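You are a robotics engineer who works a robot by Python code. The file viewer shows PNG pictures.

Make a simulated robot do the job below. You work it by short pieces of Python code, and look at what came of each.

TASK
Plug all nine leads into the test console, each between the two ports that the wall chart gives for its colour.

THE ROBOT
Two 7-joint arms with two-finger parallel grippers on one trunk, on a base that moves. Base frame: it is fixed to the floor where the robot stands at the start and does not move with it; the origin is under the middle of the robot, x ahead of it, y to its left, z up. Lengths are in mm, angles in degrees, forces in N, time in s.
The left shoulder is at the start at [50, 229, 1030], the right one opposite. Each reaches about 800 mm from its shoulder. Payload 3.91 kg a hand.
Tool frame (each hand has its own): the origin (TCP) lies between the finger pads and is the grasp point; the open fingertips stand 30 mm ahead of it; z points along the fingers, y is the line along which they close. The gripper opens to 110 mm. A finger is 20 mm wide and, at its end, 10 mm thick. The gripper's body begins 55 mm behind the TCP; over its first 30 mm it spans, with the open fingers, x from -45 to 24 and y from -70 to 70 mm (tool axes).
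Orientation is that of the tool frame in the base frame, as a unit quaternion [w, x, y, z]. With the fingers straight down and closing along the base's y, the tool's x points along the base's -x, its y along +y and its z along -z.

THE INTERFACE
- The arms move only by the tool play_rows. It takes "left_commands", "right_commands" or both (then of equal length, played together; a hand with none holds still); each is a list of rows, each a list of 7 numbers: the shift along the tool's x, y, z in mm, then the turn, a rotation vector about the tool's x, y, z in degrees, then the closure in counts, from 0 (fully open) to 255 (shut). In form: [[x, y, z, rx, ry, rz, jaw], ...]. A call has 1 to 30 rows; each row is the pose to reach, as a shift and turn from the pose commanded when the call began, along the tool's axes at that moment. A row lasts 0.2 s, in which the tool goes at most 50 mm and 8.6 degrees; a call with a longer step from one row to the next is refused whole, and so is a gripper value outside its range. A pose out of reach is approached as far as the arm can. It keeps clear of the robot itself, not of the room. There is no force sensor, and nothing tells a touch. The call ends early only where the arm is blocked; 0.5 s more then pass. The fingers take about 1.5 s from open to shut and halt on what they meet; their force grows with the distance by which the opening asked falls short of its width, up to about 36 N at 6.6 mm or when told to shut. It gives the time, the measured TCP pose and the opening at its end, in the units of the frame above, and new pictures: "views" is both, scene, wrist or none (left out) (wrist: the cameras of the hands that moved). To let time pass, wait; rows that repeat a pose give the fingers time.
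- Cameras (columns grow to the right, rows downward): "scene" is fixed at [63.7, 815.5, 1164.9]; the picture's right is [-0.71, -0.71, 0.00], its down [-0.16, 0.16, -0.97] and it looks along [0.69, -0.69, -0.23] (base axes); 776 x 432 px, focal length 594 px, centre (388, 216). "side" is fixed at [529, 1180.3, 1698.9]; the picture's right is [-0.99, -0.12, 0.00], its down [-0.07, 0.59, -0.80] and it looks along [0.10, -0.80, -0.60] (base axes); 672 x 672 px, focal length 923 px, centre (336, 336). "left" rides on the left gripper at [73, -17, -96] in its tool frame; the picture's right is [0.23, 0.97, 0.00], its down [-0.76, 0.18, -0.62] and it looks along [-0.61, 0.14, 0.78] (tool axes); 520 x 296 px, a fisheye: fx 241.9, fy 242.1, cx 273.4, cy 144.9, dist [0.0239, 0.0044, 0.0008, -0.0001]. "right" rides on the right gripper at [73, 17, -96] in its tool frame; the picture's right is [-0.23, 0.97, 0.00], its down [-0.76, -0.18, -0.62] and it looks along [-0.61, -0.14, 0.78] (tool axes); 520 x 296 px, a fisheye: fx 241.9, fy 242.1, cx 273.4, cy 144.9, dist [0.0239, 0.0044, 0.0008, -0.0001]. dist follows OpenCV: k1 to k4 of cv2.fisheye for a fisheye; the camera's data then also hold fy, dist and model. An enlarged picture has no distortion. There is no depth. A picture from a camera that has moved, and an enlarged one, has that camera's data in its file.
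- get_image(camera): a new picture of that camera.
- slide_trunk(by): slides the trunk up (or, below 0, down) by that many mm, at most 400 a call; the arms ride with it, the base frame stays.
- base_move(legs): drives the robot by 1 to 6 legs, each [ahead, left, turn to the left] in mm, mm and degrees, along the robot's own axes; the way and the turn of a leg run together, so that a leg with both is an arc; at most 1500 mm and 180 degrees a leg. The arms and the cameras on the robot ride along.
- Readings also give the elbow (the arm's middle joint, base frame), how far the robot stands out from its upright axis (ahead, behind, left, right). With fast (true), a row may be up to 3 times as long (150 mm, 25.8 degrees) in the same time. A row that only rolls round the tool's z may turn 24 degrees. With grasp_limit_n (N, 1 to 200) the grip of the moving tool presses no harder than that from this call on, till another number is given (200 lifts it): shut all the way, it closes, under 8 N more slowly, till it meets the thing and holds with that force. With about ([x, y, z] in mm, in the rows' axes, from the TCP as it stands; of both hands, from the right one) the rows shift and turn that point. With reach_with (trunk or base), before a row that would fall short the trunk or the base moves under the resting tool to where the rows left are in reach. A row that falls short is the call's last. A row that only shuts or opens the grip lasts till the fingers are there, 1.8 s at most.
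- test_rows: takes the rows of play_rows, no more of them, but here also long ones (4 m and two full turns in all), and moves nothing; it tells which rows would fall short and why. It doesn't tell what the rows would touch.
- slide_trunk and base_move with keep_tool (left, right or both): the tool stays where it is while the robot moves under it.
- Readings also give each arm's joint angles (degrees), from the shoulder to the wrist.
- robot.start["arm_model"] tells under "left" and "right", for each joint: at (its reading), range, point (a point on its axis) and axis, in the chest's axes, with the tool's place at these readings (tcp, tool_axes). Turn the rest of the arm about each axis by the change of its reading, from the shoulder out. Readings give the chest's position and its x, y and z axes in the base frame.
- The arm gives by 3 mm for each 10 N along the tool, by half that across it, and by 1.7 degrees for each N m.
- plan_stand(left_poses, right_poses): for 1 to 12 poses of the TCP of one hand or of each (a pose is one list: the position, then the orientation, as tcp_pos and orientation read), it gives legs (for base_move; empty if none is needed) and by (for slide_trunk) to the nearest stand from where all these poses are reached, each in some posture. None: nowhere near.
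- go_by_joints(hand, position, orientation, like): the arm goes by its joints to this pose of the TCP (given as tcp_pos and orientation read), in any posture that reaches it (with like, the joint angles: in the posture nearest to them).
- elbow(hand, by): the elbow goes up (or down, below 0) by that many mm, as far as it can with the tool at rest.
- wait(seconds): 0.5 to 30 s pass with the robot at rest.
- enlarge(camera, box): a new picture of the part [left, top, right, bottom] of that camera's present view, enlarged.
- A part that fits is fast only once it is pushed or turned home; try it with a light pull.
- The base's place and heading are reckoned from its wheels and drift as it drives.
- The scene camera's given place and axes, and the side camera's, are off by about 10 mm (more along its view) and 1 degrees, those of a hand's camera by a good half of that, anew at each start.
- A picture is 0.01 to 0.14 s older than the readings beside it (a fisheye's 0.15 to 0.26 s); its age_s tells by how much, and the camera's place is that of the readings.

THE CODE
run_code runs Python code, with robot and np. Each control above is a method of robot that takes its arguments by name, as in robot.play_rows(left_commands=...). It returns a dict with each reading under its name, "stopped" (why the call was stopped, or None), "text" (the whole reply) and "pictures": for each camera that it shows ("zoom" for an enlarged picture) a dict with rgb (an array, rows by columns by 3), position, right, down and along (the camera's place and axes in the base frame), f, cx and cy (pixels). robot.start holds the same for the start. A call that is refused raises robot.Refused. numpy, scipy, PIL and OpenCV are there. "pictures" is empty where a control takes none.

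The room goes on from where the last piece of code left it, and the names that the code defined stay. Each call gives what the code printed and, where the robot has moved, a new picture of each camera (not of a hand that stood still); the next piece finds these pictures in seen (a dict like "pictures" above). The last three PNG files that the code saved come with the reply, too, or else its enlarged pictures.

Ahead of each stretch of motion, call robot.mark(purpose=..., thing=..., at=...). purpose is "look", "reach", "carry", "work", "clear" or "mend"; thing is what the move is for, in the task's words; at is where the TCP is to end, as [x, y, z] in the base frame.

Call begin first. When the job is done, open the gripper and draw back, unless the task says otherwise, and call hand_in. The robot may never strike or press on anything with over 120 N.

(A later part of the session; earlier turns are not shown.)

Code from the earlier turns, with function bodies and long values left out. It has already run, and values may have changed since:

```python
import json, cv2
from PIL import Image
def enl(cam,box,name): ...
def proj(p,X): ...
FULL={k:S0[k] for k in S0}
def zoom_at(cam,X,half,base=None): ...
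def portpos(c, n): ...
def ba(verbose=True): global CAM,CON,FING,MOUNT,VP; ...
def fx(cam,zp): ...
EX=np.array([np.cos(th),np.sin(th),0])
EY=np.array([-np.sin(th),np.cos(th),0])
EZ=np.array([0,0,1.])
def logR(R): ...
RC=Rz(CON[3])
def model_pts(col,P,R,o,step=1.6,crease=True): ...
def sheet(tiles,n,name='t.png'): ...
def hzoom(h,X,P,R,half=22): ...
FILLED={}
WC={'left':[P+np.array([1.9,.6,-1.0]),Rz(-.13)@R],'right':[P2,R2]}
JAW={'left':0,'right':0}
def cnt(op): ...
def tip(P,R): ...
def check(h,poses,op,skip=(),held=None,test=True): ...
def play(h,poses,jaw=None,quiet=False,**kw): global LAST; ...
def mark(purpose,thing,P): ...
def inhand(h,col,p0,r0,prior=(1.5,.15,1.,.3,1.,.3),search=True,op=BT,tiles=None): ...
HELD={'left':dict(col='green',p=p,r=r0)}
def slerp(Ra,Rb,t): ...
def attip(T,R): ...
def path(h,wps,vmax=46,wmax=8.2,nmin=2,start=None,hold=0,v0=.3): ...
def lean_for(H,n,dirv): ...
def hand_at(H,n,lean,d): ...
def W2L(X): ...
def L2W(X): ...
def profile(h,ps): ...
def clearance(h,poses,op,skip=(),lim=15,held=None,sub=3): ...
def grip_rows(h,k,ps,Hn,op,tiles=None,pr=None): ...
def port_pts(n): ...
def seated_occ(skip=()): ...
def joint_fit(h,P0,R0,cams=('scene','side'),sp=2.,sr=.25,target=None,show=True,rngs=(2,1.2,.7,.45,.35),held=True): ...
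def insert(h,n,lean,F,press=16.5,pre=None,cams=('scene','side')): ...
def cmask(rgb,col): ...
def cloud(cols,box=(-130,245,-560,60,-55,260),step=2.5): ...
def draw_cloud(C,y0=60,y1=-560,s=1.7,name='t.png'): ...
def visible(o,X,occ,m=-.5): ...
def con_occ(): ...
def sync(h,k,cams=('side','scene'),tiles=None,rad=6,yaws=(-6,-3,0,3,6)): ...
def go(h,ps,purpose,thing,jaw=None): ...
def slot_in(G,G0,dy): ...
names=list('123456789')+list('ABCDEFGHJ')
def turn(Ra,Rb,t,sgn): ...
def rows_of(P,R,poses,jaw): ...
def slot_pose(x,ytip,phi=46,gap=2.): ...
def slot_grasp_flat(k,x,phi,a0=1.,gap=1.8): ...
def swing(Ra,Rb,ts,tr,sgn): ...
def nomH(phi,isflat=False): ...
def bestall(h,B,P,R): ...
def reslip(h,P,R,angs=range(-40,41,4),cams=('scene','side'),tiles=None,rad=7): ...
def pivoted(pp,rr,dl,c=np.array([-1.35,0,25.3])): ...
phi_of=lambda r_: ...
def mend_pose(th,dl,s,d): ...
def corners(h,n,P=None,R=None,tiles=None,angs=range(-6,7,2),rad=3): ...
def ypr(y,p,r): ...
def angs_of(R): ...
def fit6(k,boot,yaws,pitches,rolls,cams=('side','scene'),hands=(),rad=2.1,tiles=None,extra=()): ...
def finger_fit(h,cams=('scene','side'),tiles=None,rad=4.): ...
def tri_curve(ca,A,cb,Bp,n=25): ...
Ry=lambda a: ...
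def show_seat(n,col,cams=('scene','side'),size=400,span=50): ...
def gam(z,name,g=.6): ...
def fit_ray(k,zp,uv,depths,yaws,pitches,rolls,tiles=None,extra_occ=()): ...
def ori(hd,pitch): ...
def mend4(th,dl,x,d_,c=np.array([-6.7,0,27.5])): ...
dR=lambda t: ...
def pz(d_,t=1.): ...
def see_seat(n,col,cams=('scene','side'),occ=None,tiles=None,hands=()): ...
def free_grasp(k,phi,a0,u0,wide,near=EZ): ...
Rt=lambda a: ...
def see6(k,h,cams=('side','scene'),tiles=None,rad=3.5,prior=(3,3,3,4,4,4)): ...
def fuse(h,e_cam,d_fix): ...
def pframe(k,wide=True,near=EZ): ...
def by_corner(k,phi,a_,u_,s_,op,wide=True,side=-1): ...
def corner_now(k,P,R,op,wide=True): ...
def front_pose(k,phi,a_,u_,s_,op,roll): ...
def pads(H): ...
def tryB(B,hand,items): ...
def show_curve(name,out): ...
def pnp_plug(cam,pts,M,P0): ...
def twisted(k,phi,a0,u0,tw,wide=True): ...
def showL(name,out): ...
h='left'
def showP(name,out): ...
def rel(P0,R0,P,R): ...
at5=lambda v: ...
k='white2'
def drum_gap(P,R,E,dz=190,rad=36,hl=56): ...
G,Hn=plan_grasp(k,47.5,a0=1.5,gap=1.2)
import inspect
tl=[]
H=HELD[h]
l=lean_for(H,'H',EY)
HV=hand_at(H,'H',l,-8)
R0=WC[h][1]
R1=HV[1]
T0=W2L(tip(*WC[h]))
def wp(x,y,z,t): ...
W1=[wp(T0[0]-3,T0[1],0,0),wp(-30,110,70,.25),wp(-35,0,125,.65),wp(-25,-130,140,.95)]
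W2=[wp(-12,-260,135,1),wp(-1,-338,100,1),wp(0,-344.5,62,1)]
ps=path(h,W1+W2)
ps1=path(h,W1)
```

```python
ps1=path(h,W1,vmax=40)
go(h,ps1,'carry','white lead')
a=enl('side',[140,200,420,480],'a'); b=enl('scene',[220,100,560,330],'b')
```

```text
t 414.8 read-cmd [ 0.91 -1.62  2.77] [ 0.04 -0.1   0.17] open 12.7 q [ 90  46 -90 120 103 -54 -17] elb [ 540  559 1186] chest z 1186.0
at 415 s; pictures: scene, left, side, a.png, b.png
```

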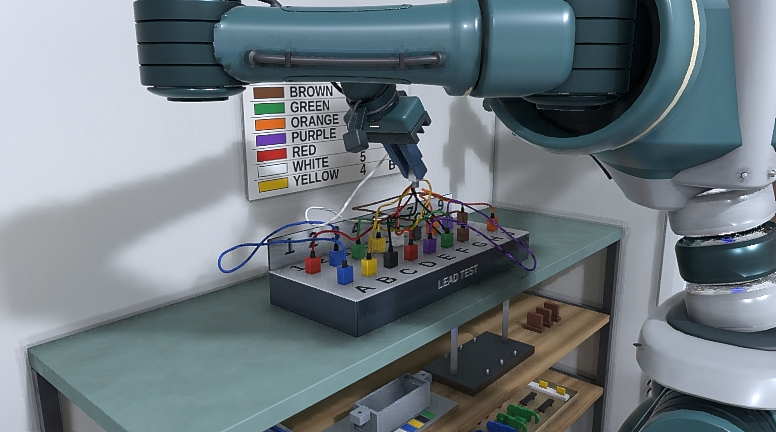

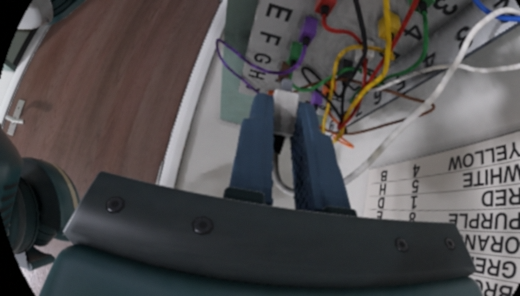

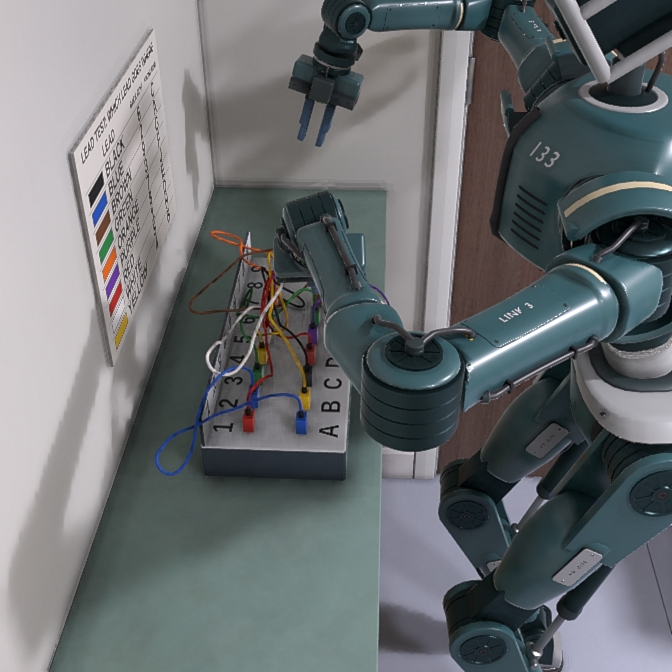

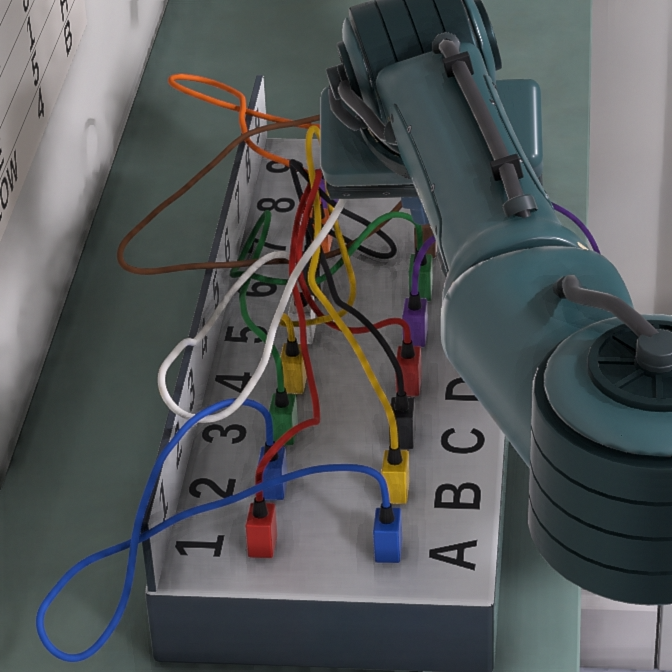

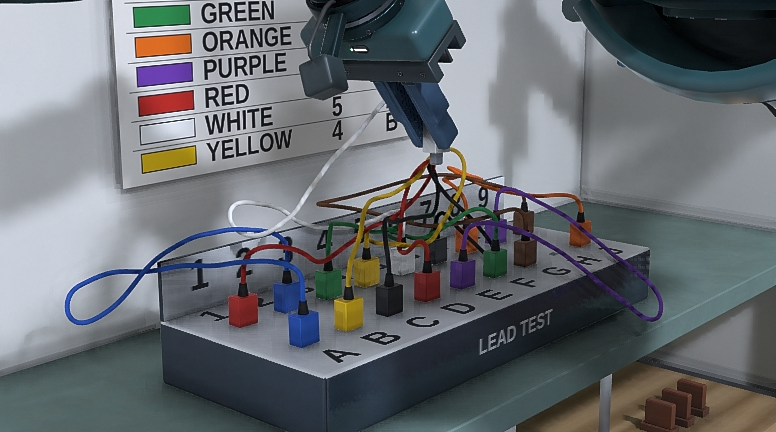

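```python
tl=[]
p,r,inf,zp=inhand(h,'white',H['p'],H['r'],prior=H['prior'],op=H['w'],tiles=tl)
print('in hand: off',H['r'].T@(p-H['p']),np.degrees(logR(H['r'].T@r)),inf['rms'],inf['n'])
a=enl('left',[200,10,380,130],'a'); b=enl('scene',[410,170,530,260],'b')
sheet(tl,1)
ps=path(h,W2,hold=3); check(h,ps,13,held=(H['p'],H['r']))
```

```text
in hand: off [ 0.06  0.   -0.28] [-0.01  0.31 -0.08] 0.056485853776567244 38
12 rows; ik: min margin 25, max step 8, end [ 81   7 -96  91  87 -41  -9], none at []
  clear: {}
  test: every row is in reach
at 415 s; pictures: scene, side, a.png, b.png, t.png
```

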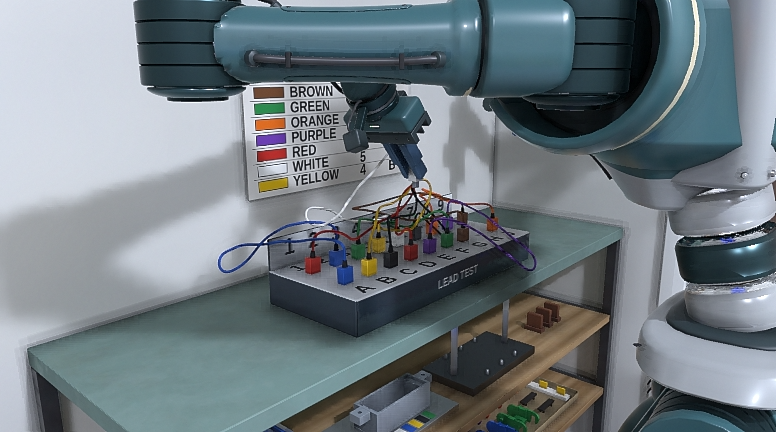

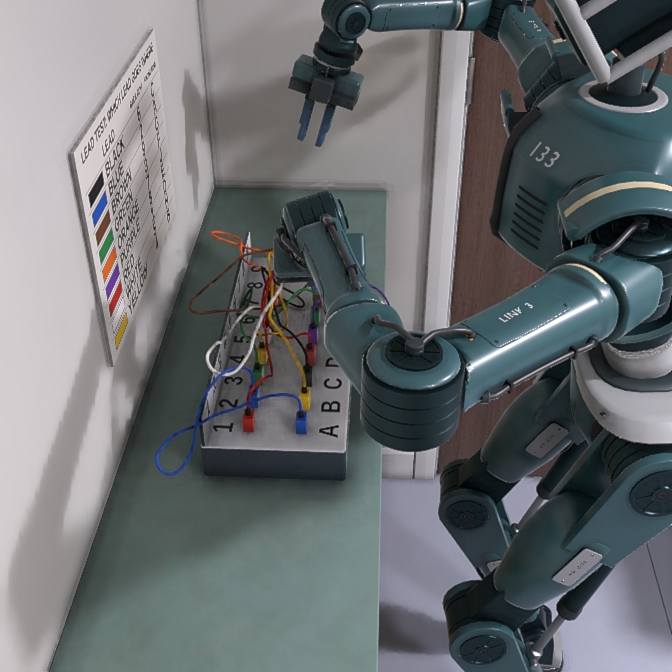

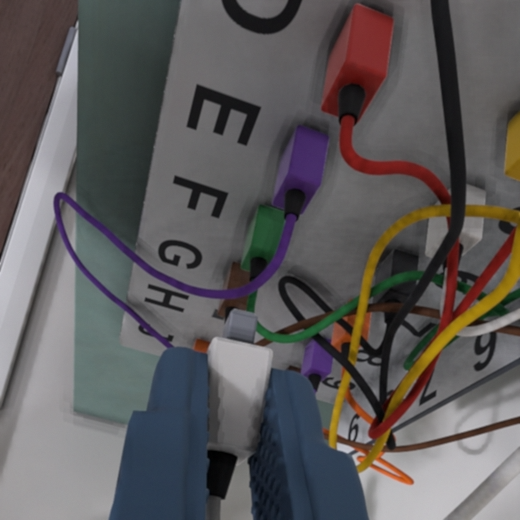

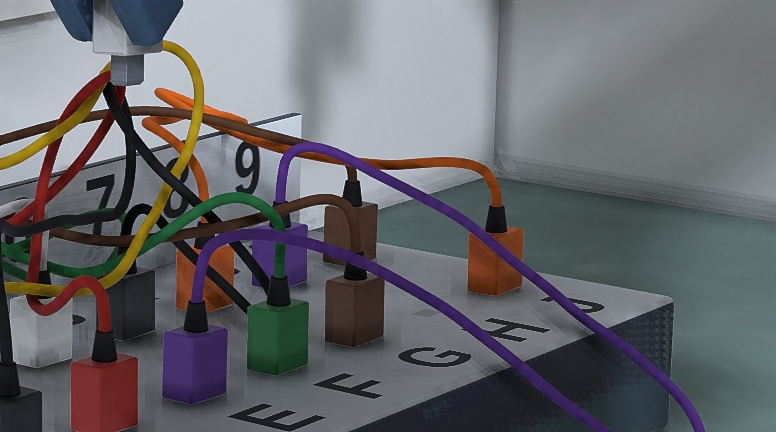

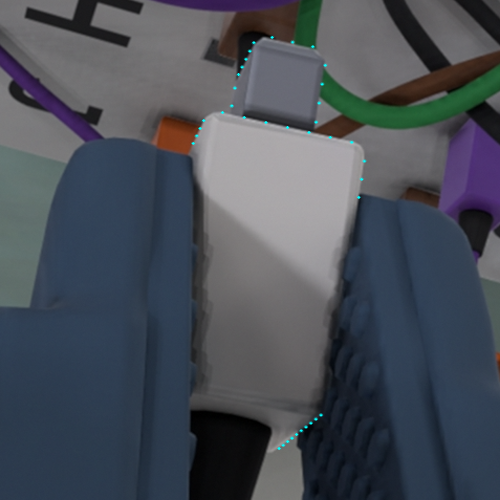

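```python
H['p'],H['r']=p,r
HV=hand_at(H,'H',l,-8); R1=HV[1]
def wq(x,y,z): return attip(L2W(np.array([x,y,z],float)),R1)
ps=path(h,[wq(-12,-255,135),wq(-1,-335,100),hand_at(H,'H',l,-36)],vmax=40,hold=3)
go(h,ps,'carry','white lead')
a=enl('left',[200,10,380,160],'a'); b=enl('scene',[410,170,530,260],'b')
```

```text
t 417.5 read-cmd [ 2.29 -1.91  2.08] [-0.04 -0.05  0.15] open 12.7 q [ 83   7 -97  90  89 -40  -9] elb [ 633  375 1140] chest z 1183.7
at 418 s; pictures: scene, left, side, a.png, b.png
```

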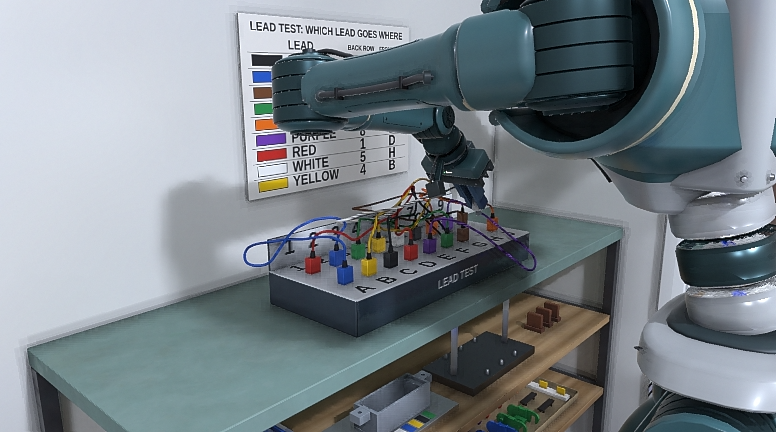

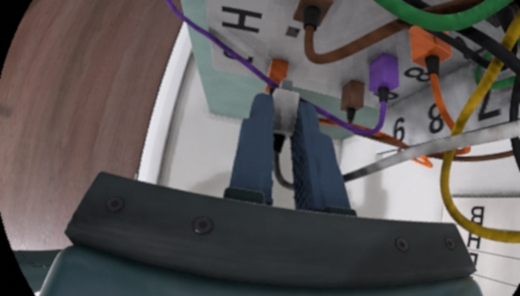

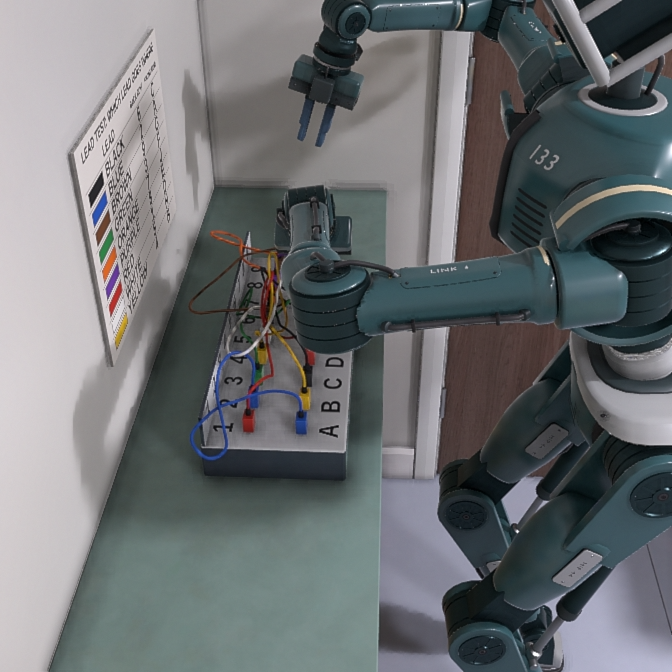

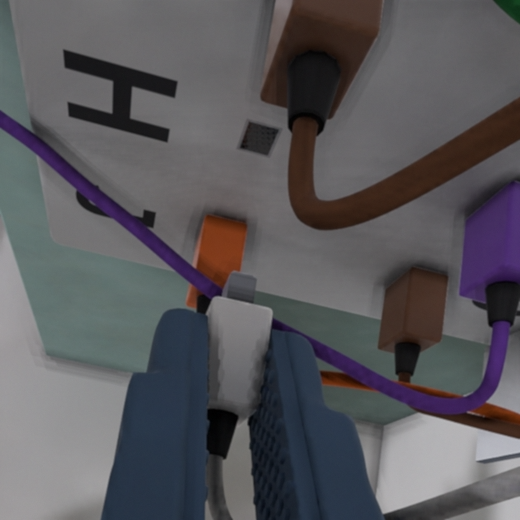

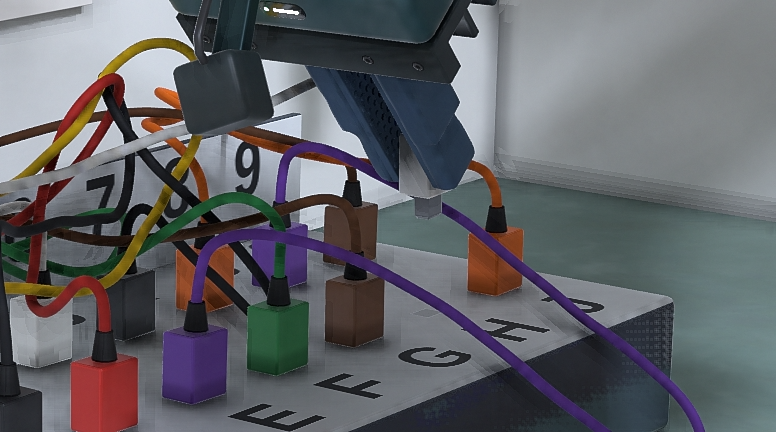

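```python
F=joint_fit(h,*WC[h],cams=('scene',),target='H',rngs=(3,2,1.2,.7,.45,.35))
a=enl('side',[170,260,370,470],'a'); b=enl('scene',[230,160,470,300],'b')
```

```text
blobs  0.00 edges 7:3/0.13 8:4/0.13 9:3/0.16 G:1/0.13 H:11/0.14 J:3/0.11 hand:38/0.11 scene:43/0.12
hand-cmd [1.29 0.92 2.29] [-0.26 -0.17  0.14] slip [ 0.68 -0.02 -0.5   0.07  1.7   0.12]
NOSE [ 1.48 -0.52 37.72] sd [0.15 0.3  0.11]
at 418 s; pictures: t.png, a.png, b.png
```

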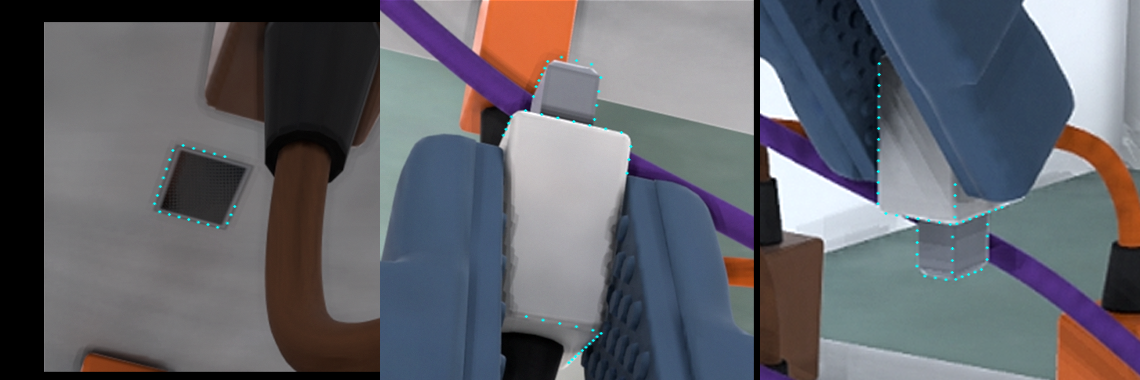

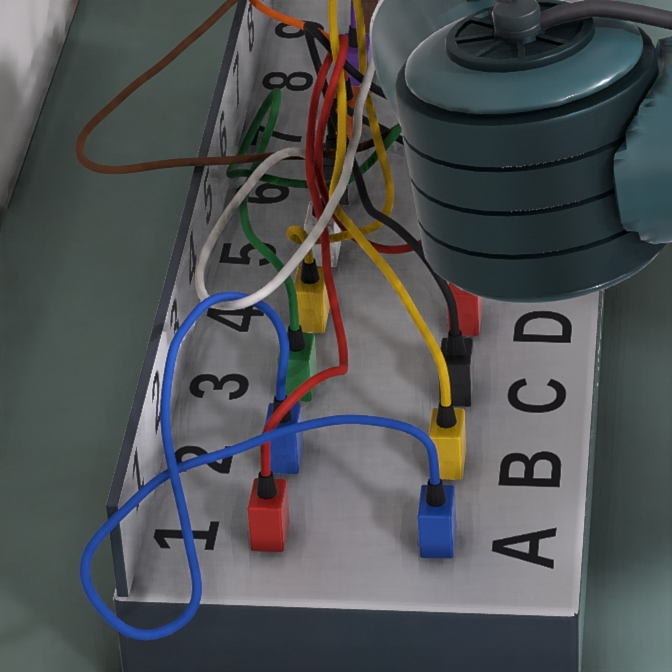

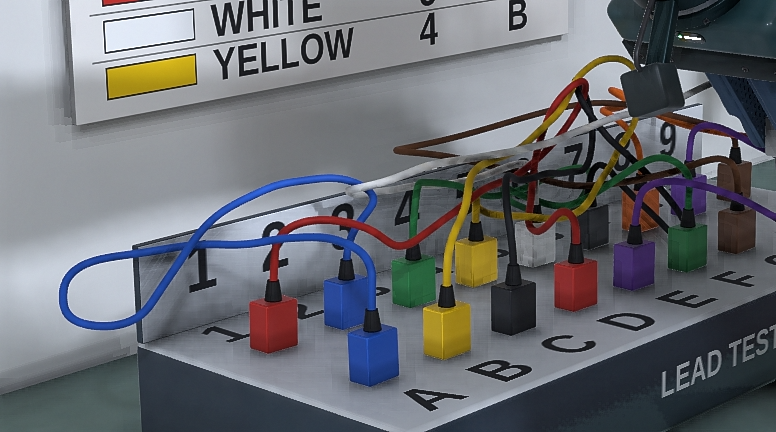

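```python
H['p'],H['r']=F['p'],F['r']; WC[h]=[F['P'],F['R']]
ps=path(h,[hand_at(H,'H',l,-7)],vmax=12,hold=3); check(h,ps,13,held=(H['p'],H['r']),test=False)
go(h,ps,'carry','white lead')
F=joint_fit(h,*WC[h],cams=('scene',),target='H',rngs=(2,1.2,.7,.45,.35))
a=enl('left',[200,10,380,160],'a'); b=enl('scene',[410,170,530,260],'b')
```

```text
9 rows; ik: min margin 29, max step 2, end [  81    6 -100   89   87  -39   -9], none at []
  clear: {('plug', 'console'): (7.0, 5), ('finger', 'plugG'): (14.8, 5)}
t 419.4 read-cmd [-0.24 -2.24  0.9 ] [-0.16  0.23  0.13] open 12.7 q [  81    6 -100   88   88  -39   -9] elb [ 628  367 1131] chest z 1183.9
blobs  0.00 edges 7:3/0.16 8:2/0.15 9:2/0.16 G:2/0.15 H:4/0.09 hand:30/0.11 scene:41/0.11
hand-cmd [-1.26  1.84  0.44] [-0.03  0.02 -0.06] slip [-0.25 -0.06  0.38 -0.08  0.49 -0.06]
NOSE [-1.08  2.09  7.71] sd [0.16 0.29 0.11]
at 419 s; pictures: scene, left, side, t.png, a.png, b.png
```

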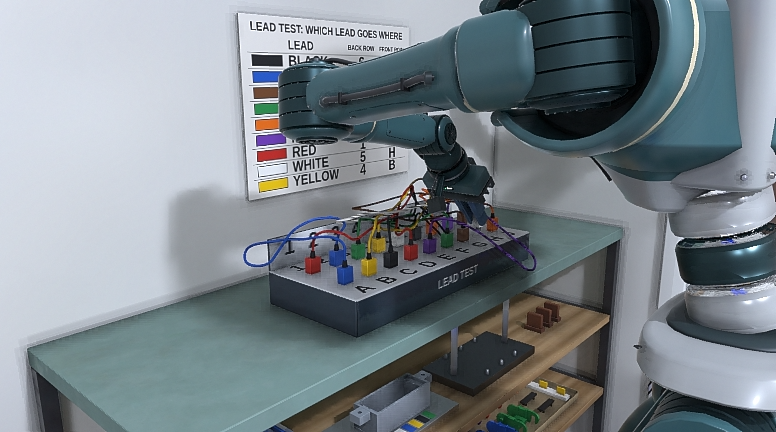

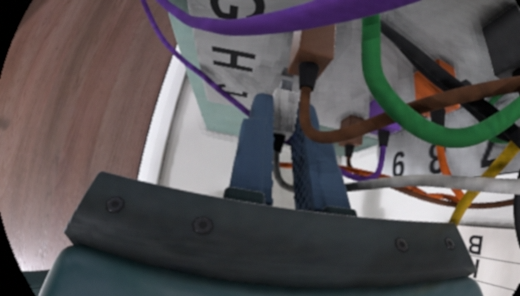

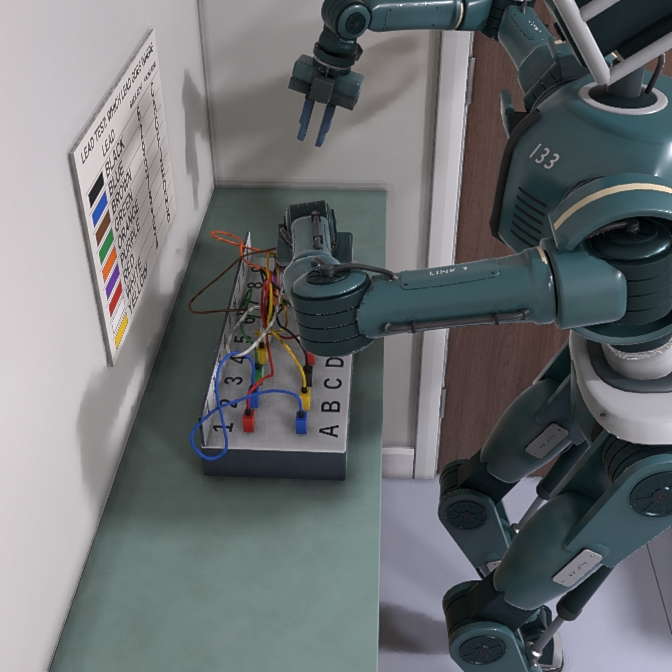

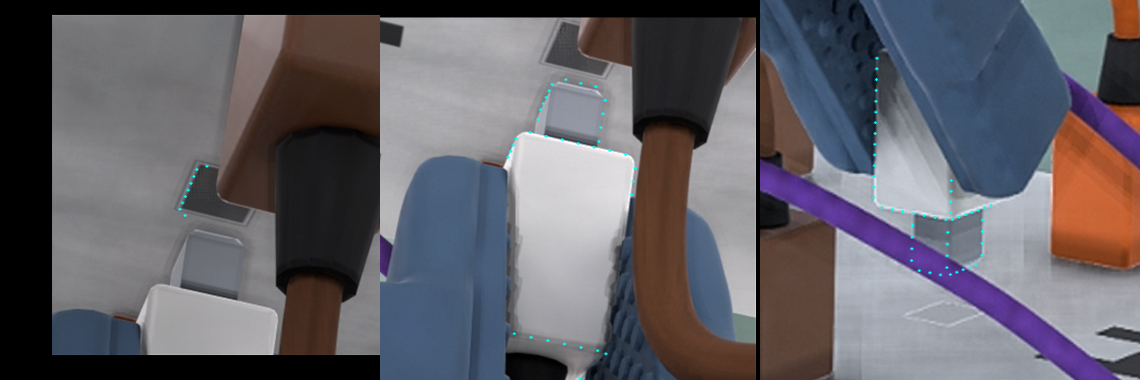

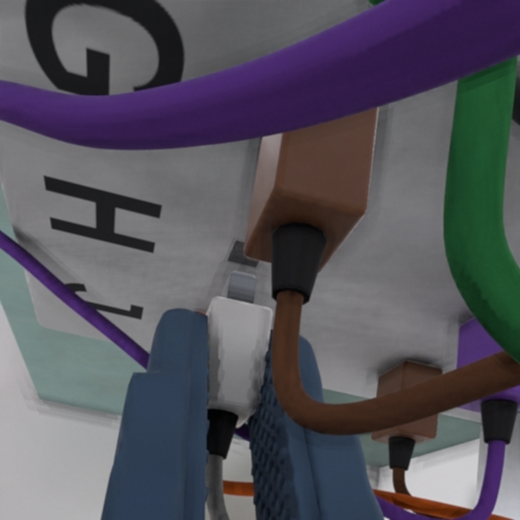

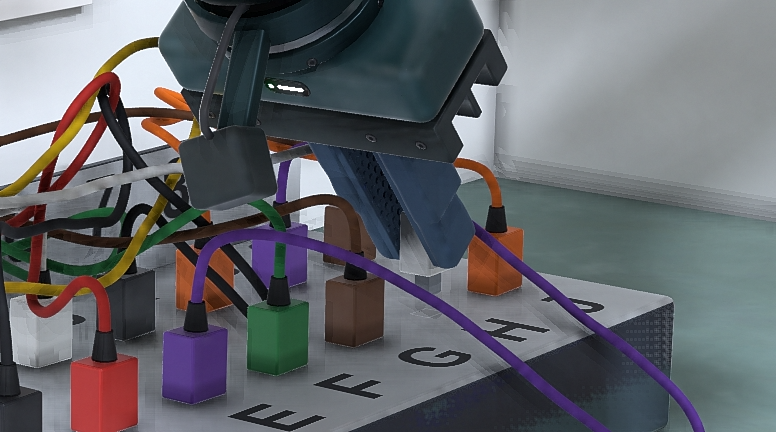

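```python
def rim_tiles(F,n):
    M,T=port_pts(n); X=portpos(CON,n); out=[]
    Pp=F['P']+F['R']@F['p']; Rp=F['R']@F['r']
    for zp in (hzoom(h,X+EZ*5,F['P'],F['R'],22), fx('scene',zoom_at('scene',X+EZ*5,50,fx('scene',FULL['scene'])))):
        o=zp['position']; sc=zp['f']/((X-o)@zp['along']); c0=proj(zp,X+EZ*6)[0]; kk=700/(sc*32)
        g=zp['rgb'].astype(float); m=np.median(g); g=np.clip((g-m)*1.6+140,0,255).astype(np.uint8)
        im=cv2.warpAffine(g,np.array([[kk,0,350-kk*(c0[0]-.5)-.5],[0,kk,350-kk*(c0[1]-.5)-.5]]),(700,700),flags=cv2.INTER_CUBIC)
        A=model_pts('white',Pp,Rp,o)
        for Y,cc in((M,(255,0,0)),(Pp+A[:,:3]@Rp.T,(0,255,255))):
            for u in (proj(zp,Y)-c0)*kk+349.5: cv2.circle(im,(int(u[0]*16),int(u[1]*16)),24,cc,-1,cv2.LINE_AA,4)
        out.append(im)
    return out
sheet(rim_tiles(F,'H'),2)
```

```text
at 419 s; pictures: t.png
```

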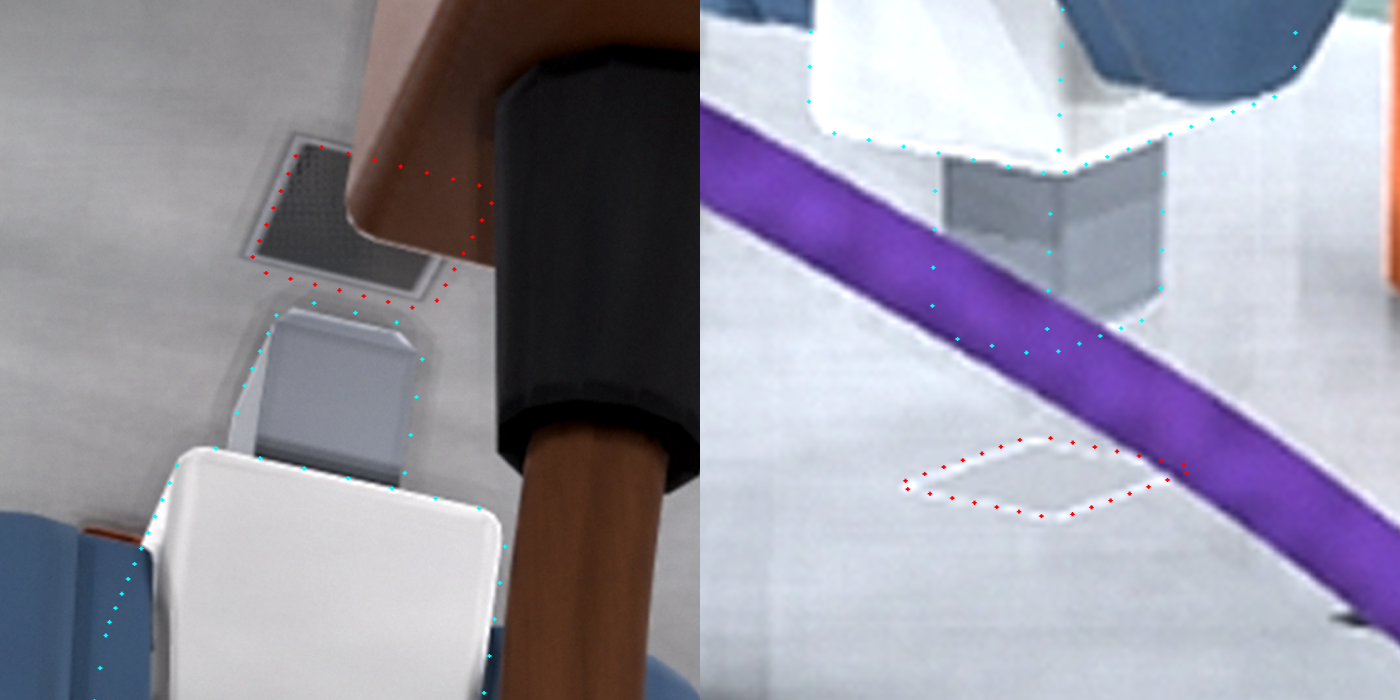

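```python
src=inspect.getsource(joint_fit).replace('def joint_fit','def joint_fit2')
src=src.replace("w0=np.full(len(M),.5)","""w0=np.full(len(M),.5)
            if it[0]=='port' and it[1]==target:
                v=visible(o,M,toW(occT,P,R)); uv=proj(zp,M); rgb=zp['rgb'].astype(float); rb=cv2.dilate(((rgb[...,0]-rgb[...,2])>10).astype(np.uint8),np.ones((17,17),np.uint8))
                v&=np.array([not rb[int(np.clip(u[1],0,rb.shape[0]-1)),int(np.clip(u[0],0,rb.shape[1]-1))] for u in uv]); w0=np.full(len(M),1.5)
            elif it[0]=='port': pass""")
exec(src)
F2=joint_fit2(h,WC[h][0]+np.array([-2,.5,-.5]),WC[h][1],cams=('scene',),target='H',rngs=(2,1.2,.7,.45,.35),show=False)
sheet(rim_tiles(F2,'H'),2)
```

```text
blobs  0.00 edges 7:3/0.17 8:2/0.15 9:2/0.16 G:2/0.17 H:16/0.11 hand:30/0.10 scene:42/0.11
hand-cmd [-1.37  2.07  0.48] [-0.08 -0.01 -0.02] slip [-0.19 -0.08  0.23 -0.1   0.79  0.01]
NOSE [-1.15  2.02  7.69] sd [0.11 0.23 0.1 ]
at 419 s; pictures: t.png
```

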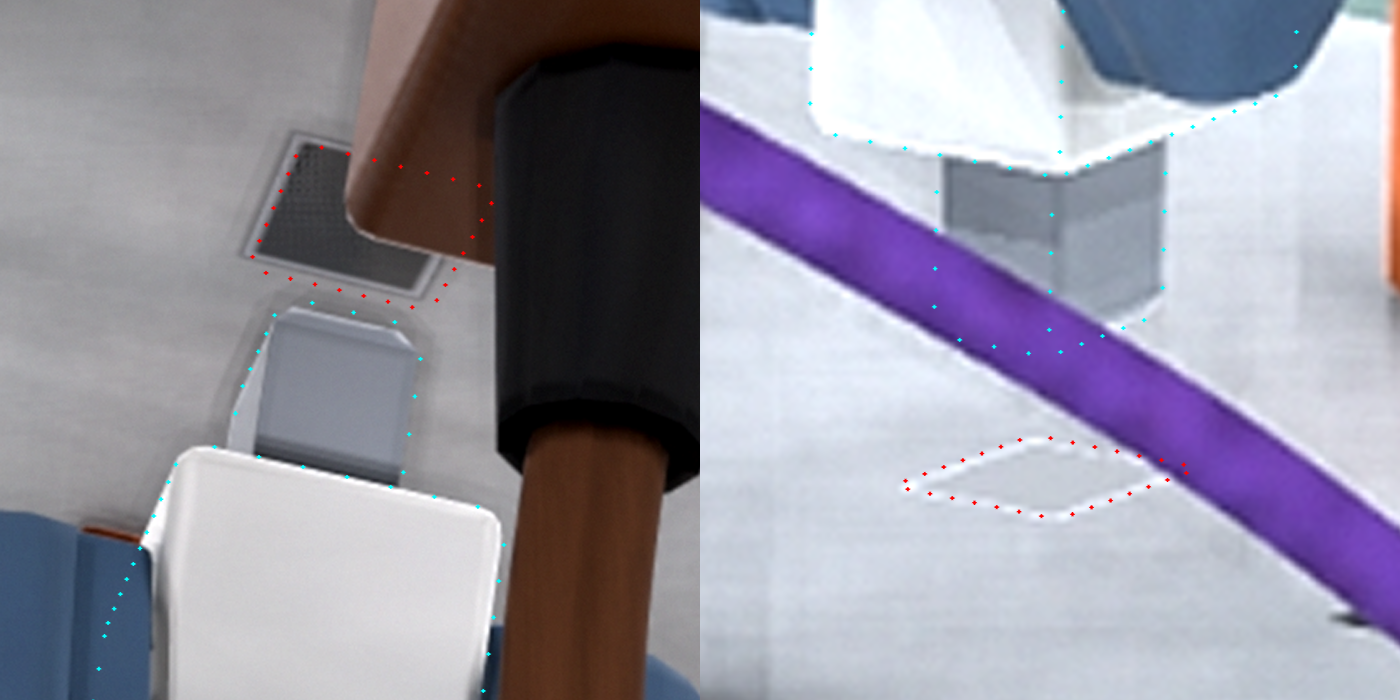

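```python
F3=dict(F2); F3['P']=F2['P']+EX*.6-EY*1.0; F3['nose']=F2['nose']+np.array([.6,-1.,0])
print(clearance(h,[hand_at(H,'H',l,10)],13,held=None))
Fi=insert(h,'H',l,F3,cams=('scene',))
a=enl('left',[200,10,380,160],'a'); b=enl('scene',[410,170,530,260],'b')
```

```text
{('finger', 'console'): (4.1, 0), ('finger', 'plugG'): (4.0, 0), ('cam', 'plugE'): (10.5, 0)}
t 422.9 read-cmd [ 0.2  -3.3  -2.23] [0.46 0.31 0.24] open 12.7 q [  79    4 -101   86   87  -39  -10] elb [ 630  363 1123] chest z 1183.8
blobs  0.00 edges 7:3/0.14 8:1/0.16 9:2/0.13 G:3/0.11 hand:12/0.08 scene:14/0.10
hand-cmd [ 0.23  0.16 -2.21] [0.05 0.09 0.18] slip [ 0.03  0.03 -0.13 -0.02  0.02  0.  ]
NOSE [  0.2    0.06 -10.26] sd [0.28 0.44 0.38]
SEATED, HOLDS
at 423 s; pictures: scene, left, side, t.png, a.png, b.png
```

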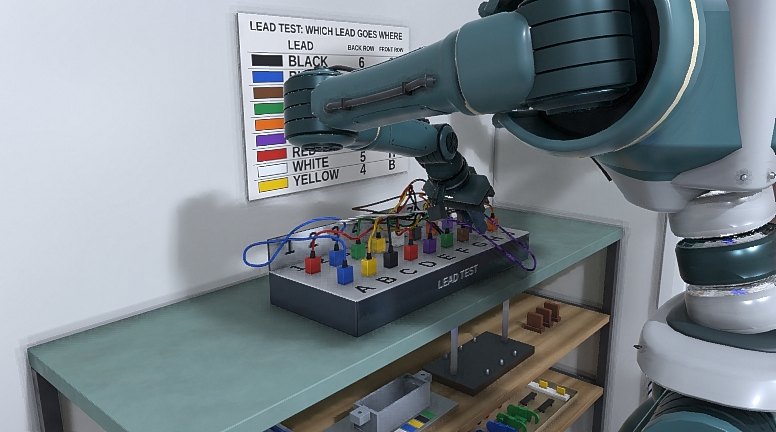

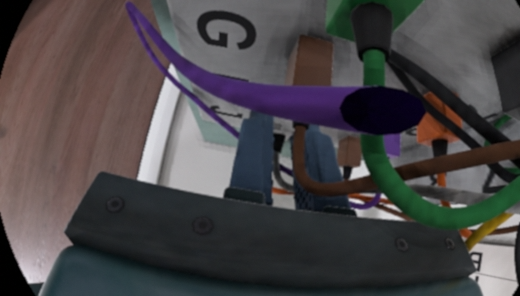

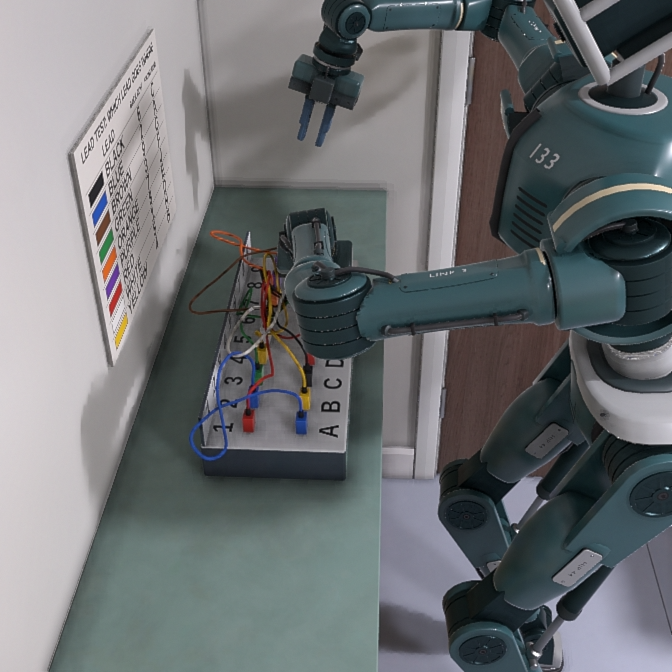

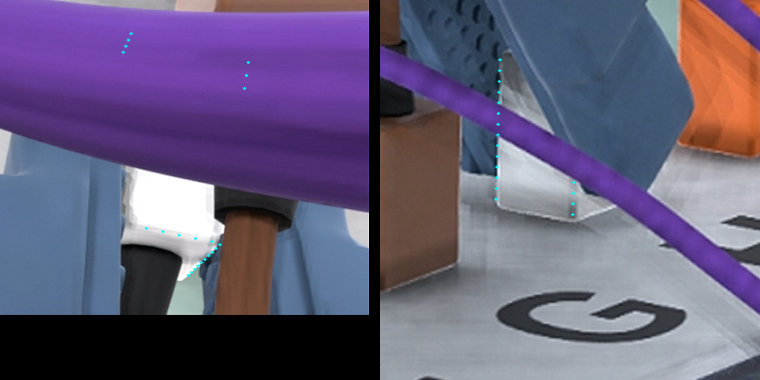

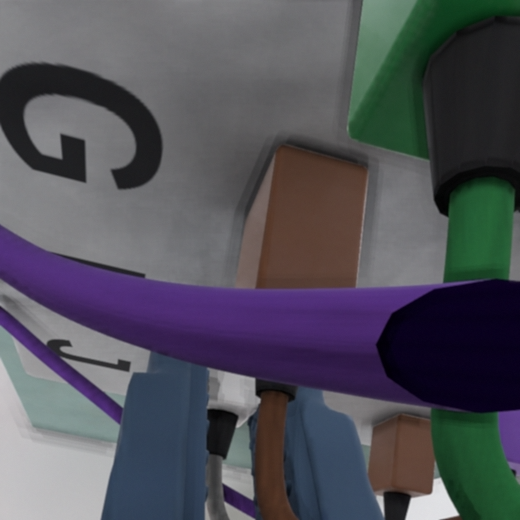

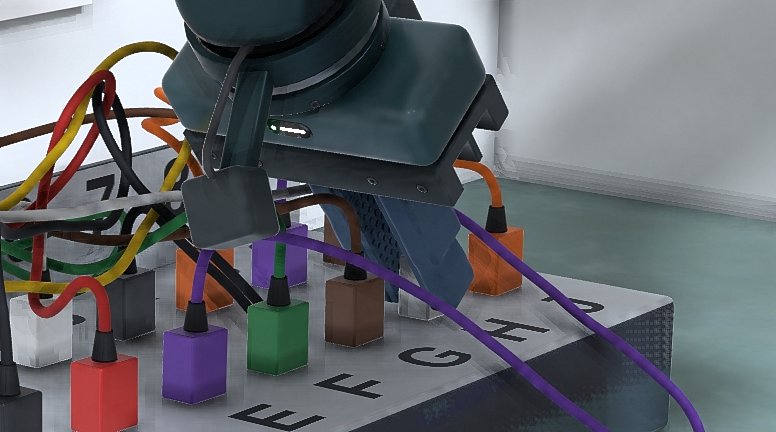

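```python
WC[h]=[WC[h][0],WC[h][1]]
P,R=WC[h]; T=tip(P,R); print(W2L(T))
wps=[attip(T-R[:,2]*22+EZ*6,R),attip(T-R[:,2]*42+EZ*34-EX*5,R),attip(L2W(np.array([-45,-290,140.])),R),attip(L2W(np.array([-115,-130,175.])),R)]
ps=path(h,wps,hold=2); check(h,ps,20,skip=('H',)); profile(h,ps)
print([np.round(W2L(tip(*p))) for p in ps])
```

```text
[  -0.07 -343.87   12.4 ]
13 rows; ik: min margin 5, max step 9, end [101  52 -93 139 102 -50  -5], none at []
  clear: {('finger', 'plugG'): (7.1, 0)}
  test: every row is in reach
30/197 32/196 34/189 37/168 32/142 24/119 16/101 10/85 7/75 5/71 5/69 5/69 5/69
[array([   0., -337.,   23.]), array([  -1., -326.,   47.]), array([  -7., -315.,   86.]), array([ -27., -303.,  121.]), array([ -52., -282.,  145.]), array([ -72., -249.,  159.]), array([ -88., -212.,  168.]), array([-102., -173.,  173.]), array([-110., -148.,  175.]), array([-114., -134.,  175.]), array([-115., -130.,  175.]), array([-115., -130.,  175.]), array([-115., -130.,  175.])]
at 423 s; pictures: scene, side
```

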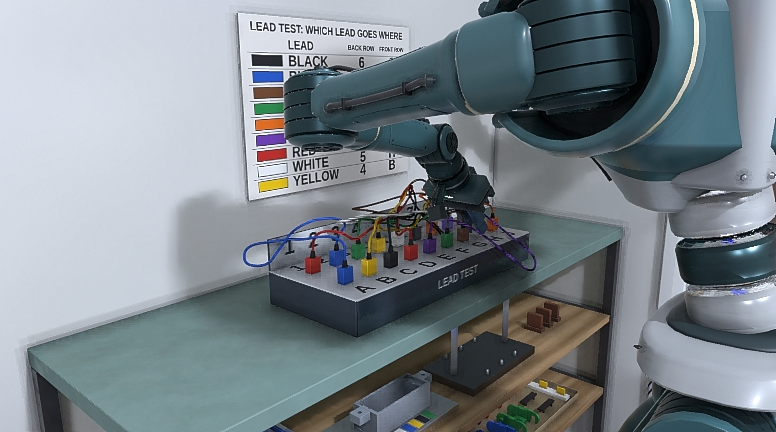

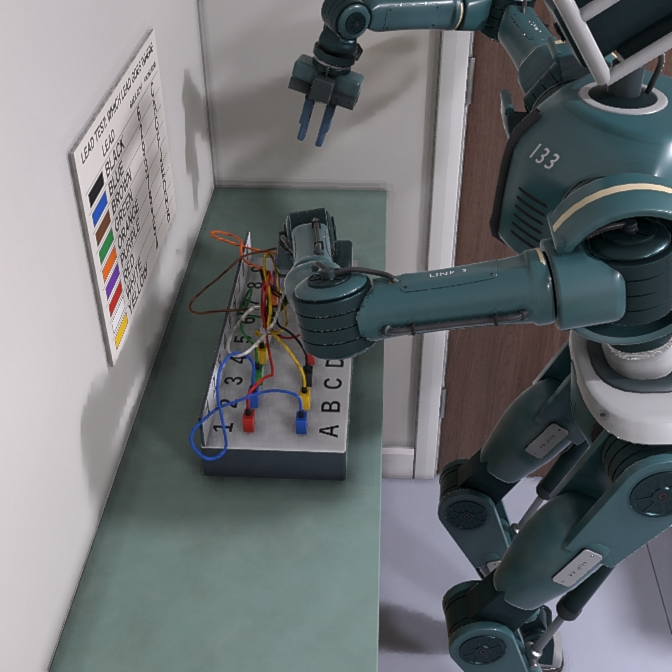

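```python
wps=[attip(T-R[:,2]*22+EZ*6,R),attip(T-R[:,2]*42+EZ*34-EX*5,R),attip(L2W(np.array([-35,-300,130.])),R),attip(L2W(np.array([-85,-285,175.])),R)]
ps=path(h,wps,hold=3,vmax=34); check(h,ps,20,skip=('H',)); profile(h,ps)
t=robot.test_rows(**{h+'_commands':rows_of(*WC[h],ps,JAW[h])})['text']; assert t.startswith('every row')
FILLED['H']='white'; mark('clear','white lead',wps[-1][0])
play(h,[tuple(WC[h])],cnt(20),quiet=True); del HELD[h]
play(h,ps,[cnt(20)]*6+[cnt(60)]*(len(ps)-6))
a=enl('side',[170,220,410,470],'a'); b=enl('scene',[230,150,560,335],'b')
```

```text
12 rows; ik: min margin 27, max step 6, end [104  18 -96 117  94 -44  11], none at []
  clear: {('finger', 'console'): (14.2, 0), ('finger', 'plugG'): (6.8, 0)}
  test: every row is in reach
29/198 31/197 33/192 36/180 38/161 32/138 29/121 27/112 26/109 26/109 26/109 26/109
t 426.2 read-cmd [ 1.41 -5.05 -0.49] [0.46 0.14 0.27] open 60.0 q [ 99  17 -91 116  92 -49  12] elb [ 617  426 1232] chest z 1181.6
at 426 s; pictures: scene, left, side, a.png, b.png
```

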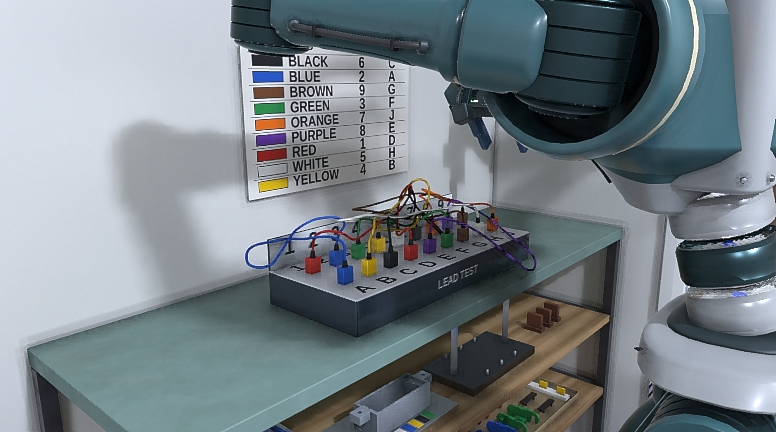

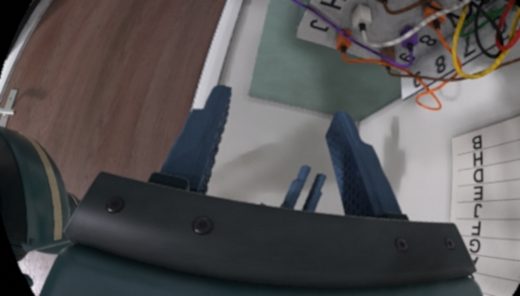

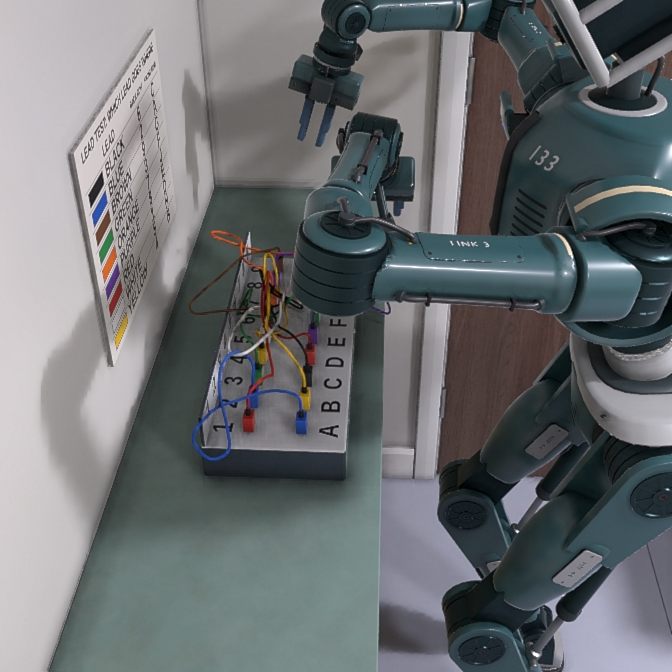

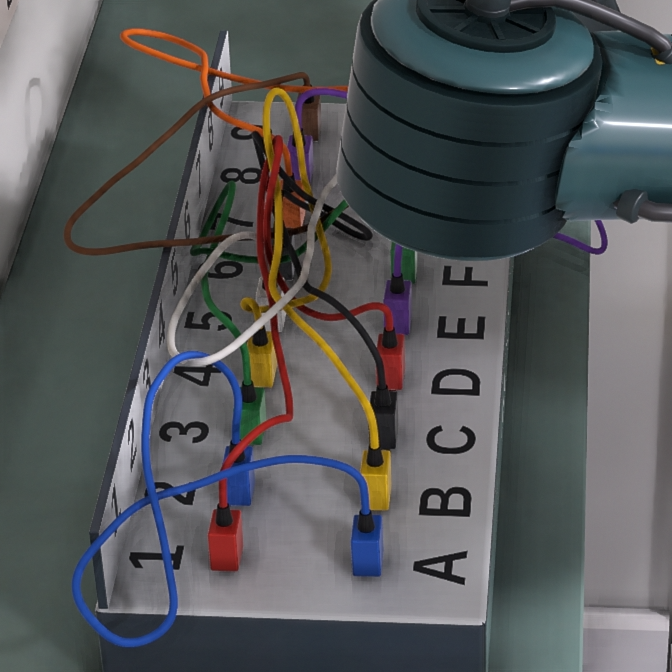

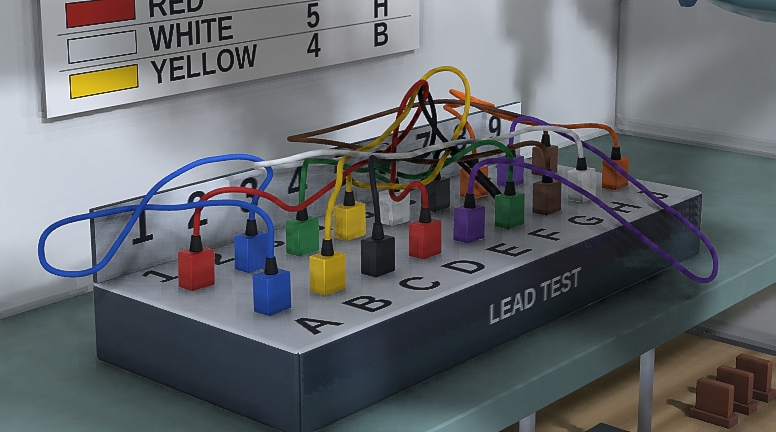

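```python
tl=[]
for n in names:
    try: see_seat(n,FILLED[n],cams=('scene',))
    except Exception as e: print(n,'err',e)
    tl+=show_seat(n,FILLED[n],cams=('scene',),size=300,span=46)
sheet(tl[:9],5,'back.png'); sheet(tl[9:],5,'front.png')
c=enl('scene',[225,40,425,205],'chart')
```

```text
1 red nose [-0.92  0.68 -9.68] axis [-0.01  0.04 -1.  ] score 0.86 rms 0.10 n 86
2 blue nose [ -0.73  -0.03 -10.18] axis [-0.02  0.03 -1.  ] score 0.72 rms 0.13 n 77
3 green nose [  0.3   -0.72 -10.5 ] axis [-0.02  0.01 -1.  ] score 0.80 rms 0.11 n 80
4 yellow nose [ -0.29   0.19 -10.04] axis [-0.01 -0.   -1.  ] score 0.91 rms 0.08 n 86
5 white nose [-0.99  0.68 -9.91] axis [-0.03  0.02 -1.  ] score 0.77 rms 0.14 n 62
6 black nose [  0.25  -0.75 -10.27] axis [-0.02 -0.01 -1.  ] score 0.77 rms 0.14 n 73
7 orange nose [ 0.01 -0.25 -9.82] axis [ 0.   -0.02 -1.  ] score 0.71 rms 0.15 n 54
8 purple nose [  0.07  -0.19 -10.18] axis [ 0.01 -0.03 -1.  ] score 0.74 rms 0.11 n 51
9 brown nose [  0.1    0.03 -10.26] axis [-0.01  0.03 -1.  ] score 0.84 rms 0.13 n 50
A blue nose [-0.88  0.39 -9.81] axis [-0.03  0.01 -1.  ] score 0.88 rms 0.09 n 86
B yellow nose [-0.8   0.47 -9.88] axis [-0.03  0.03 -1.  ] score 0.90 rms 0.08 n 85
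C black nose [  0.78  -0.76 -10.63] axis [-0.01  0.01 -1.  ] score 0.89 rms 0.11 n 85
D red nose [-0.11 -0.08 -9.75] axis [-0.02  0.02 -1.  ] score 0.91 rms 0.09 n 85
E purple nose [-0.3   0.29 -9.64] axis [ 0.    0.02 -1.  ] score 0.82 rms 0.11 n 68
F green nose [ -0.08  -0.37 -10.15] axis [-0.01  0.   -1.  ] score 0.85 rms 0.12 n 86
G brown nose [  0.56  -0.98 -10.47] axis [-0.02 -0.   -1.  ] score 0.85 rms 0.12 n 86
H white nose [-0.29  0.52 -9.95] axis [-0.03 -0.01 -1.  ] score 0.59 rms 0.11 n 68
J orange nose [  0.06   0.04 -10.13] axis [-0.01 -0.01 -1.  ] score 0.77 rms 0.12 n 68
at 426 s; pictures: back.png, front.png, chart.png
```

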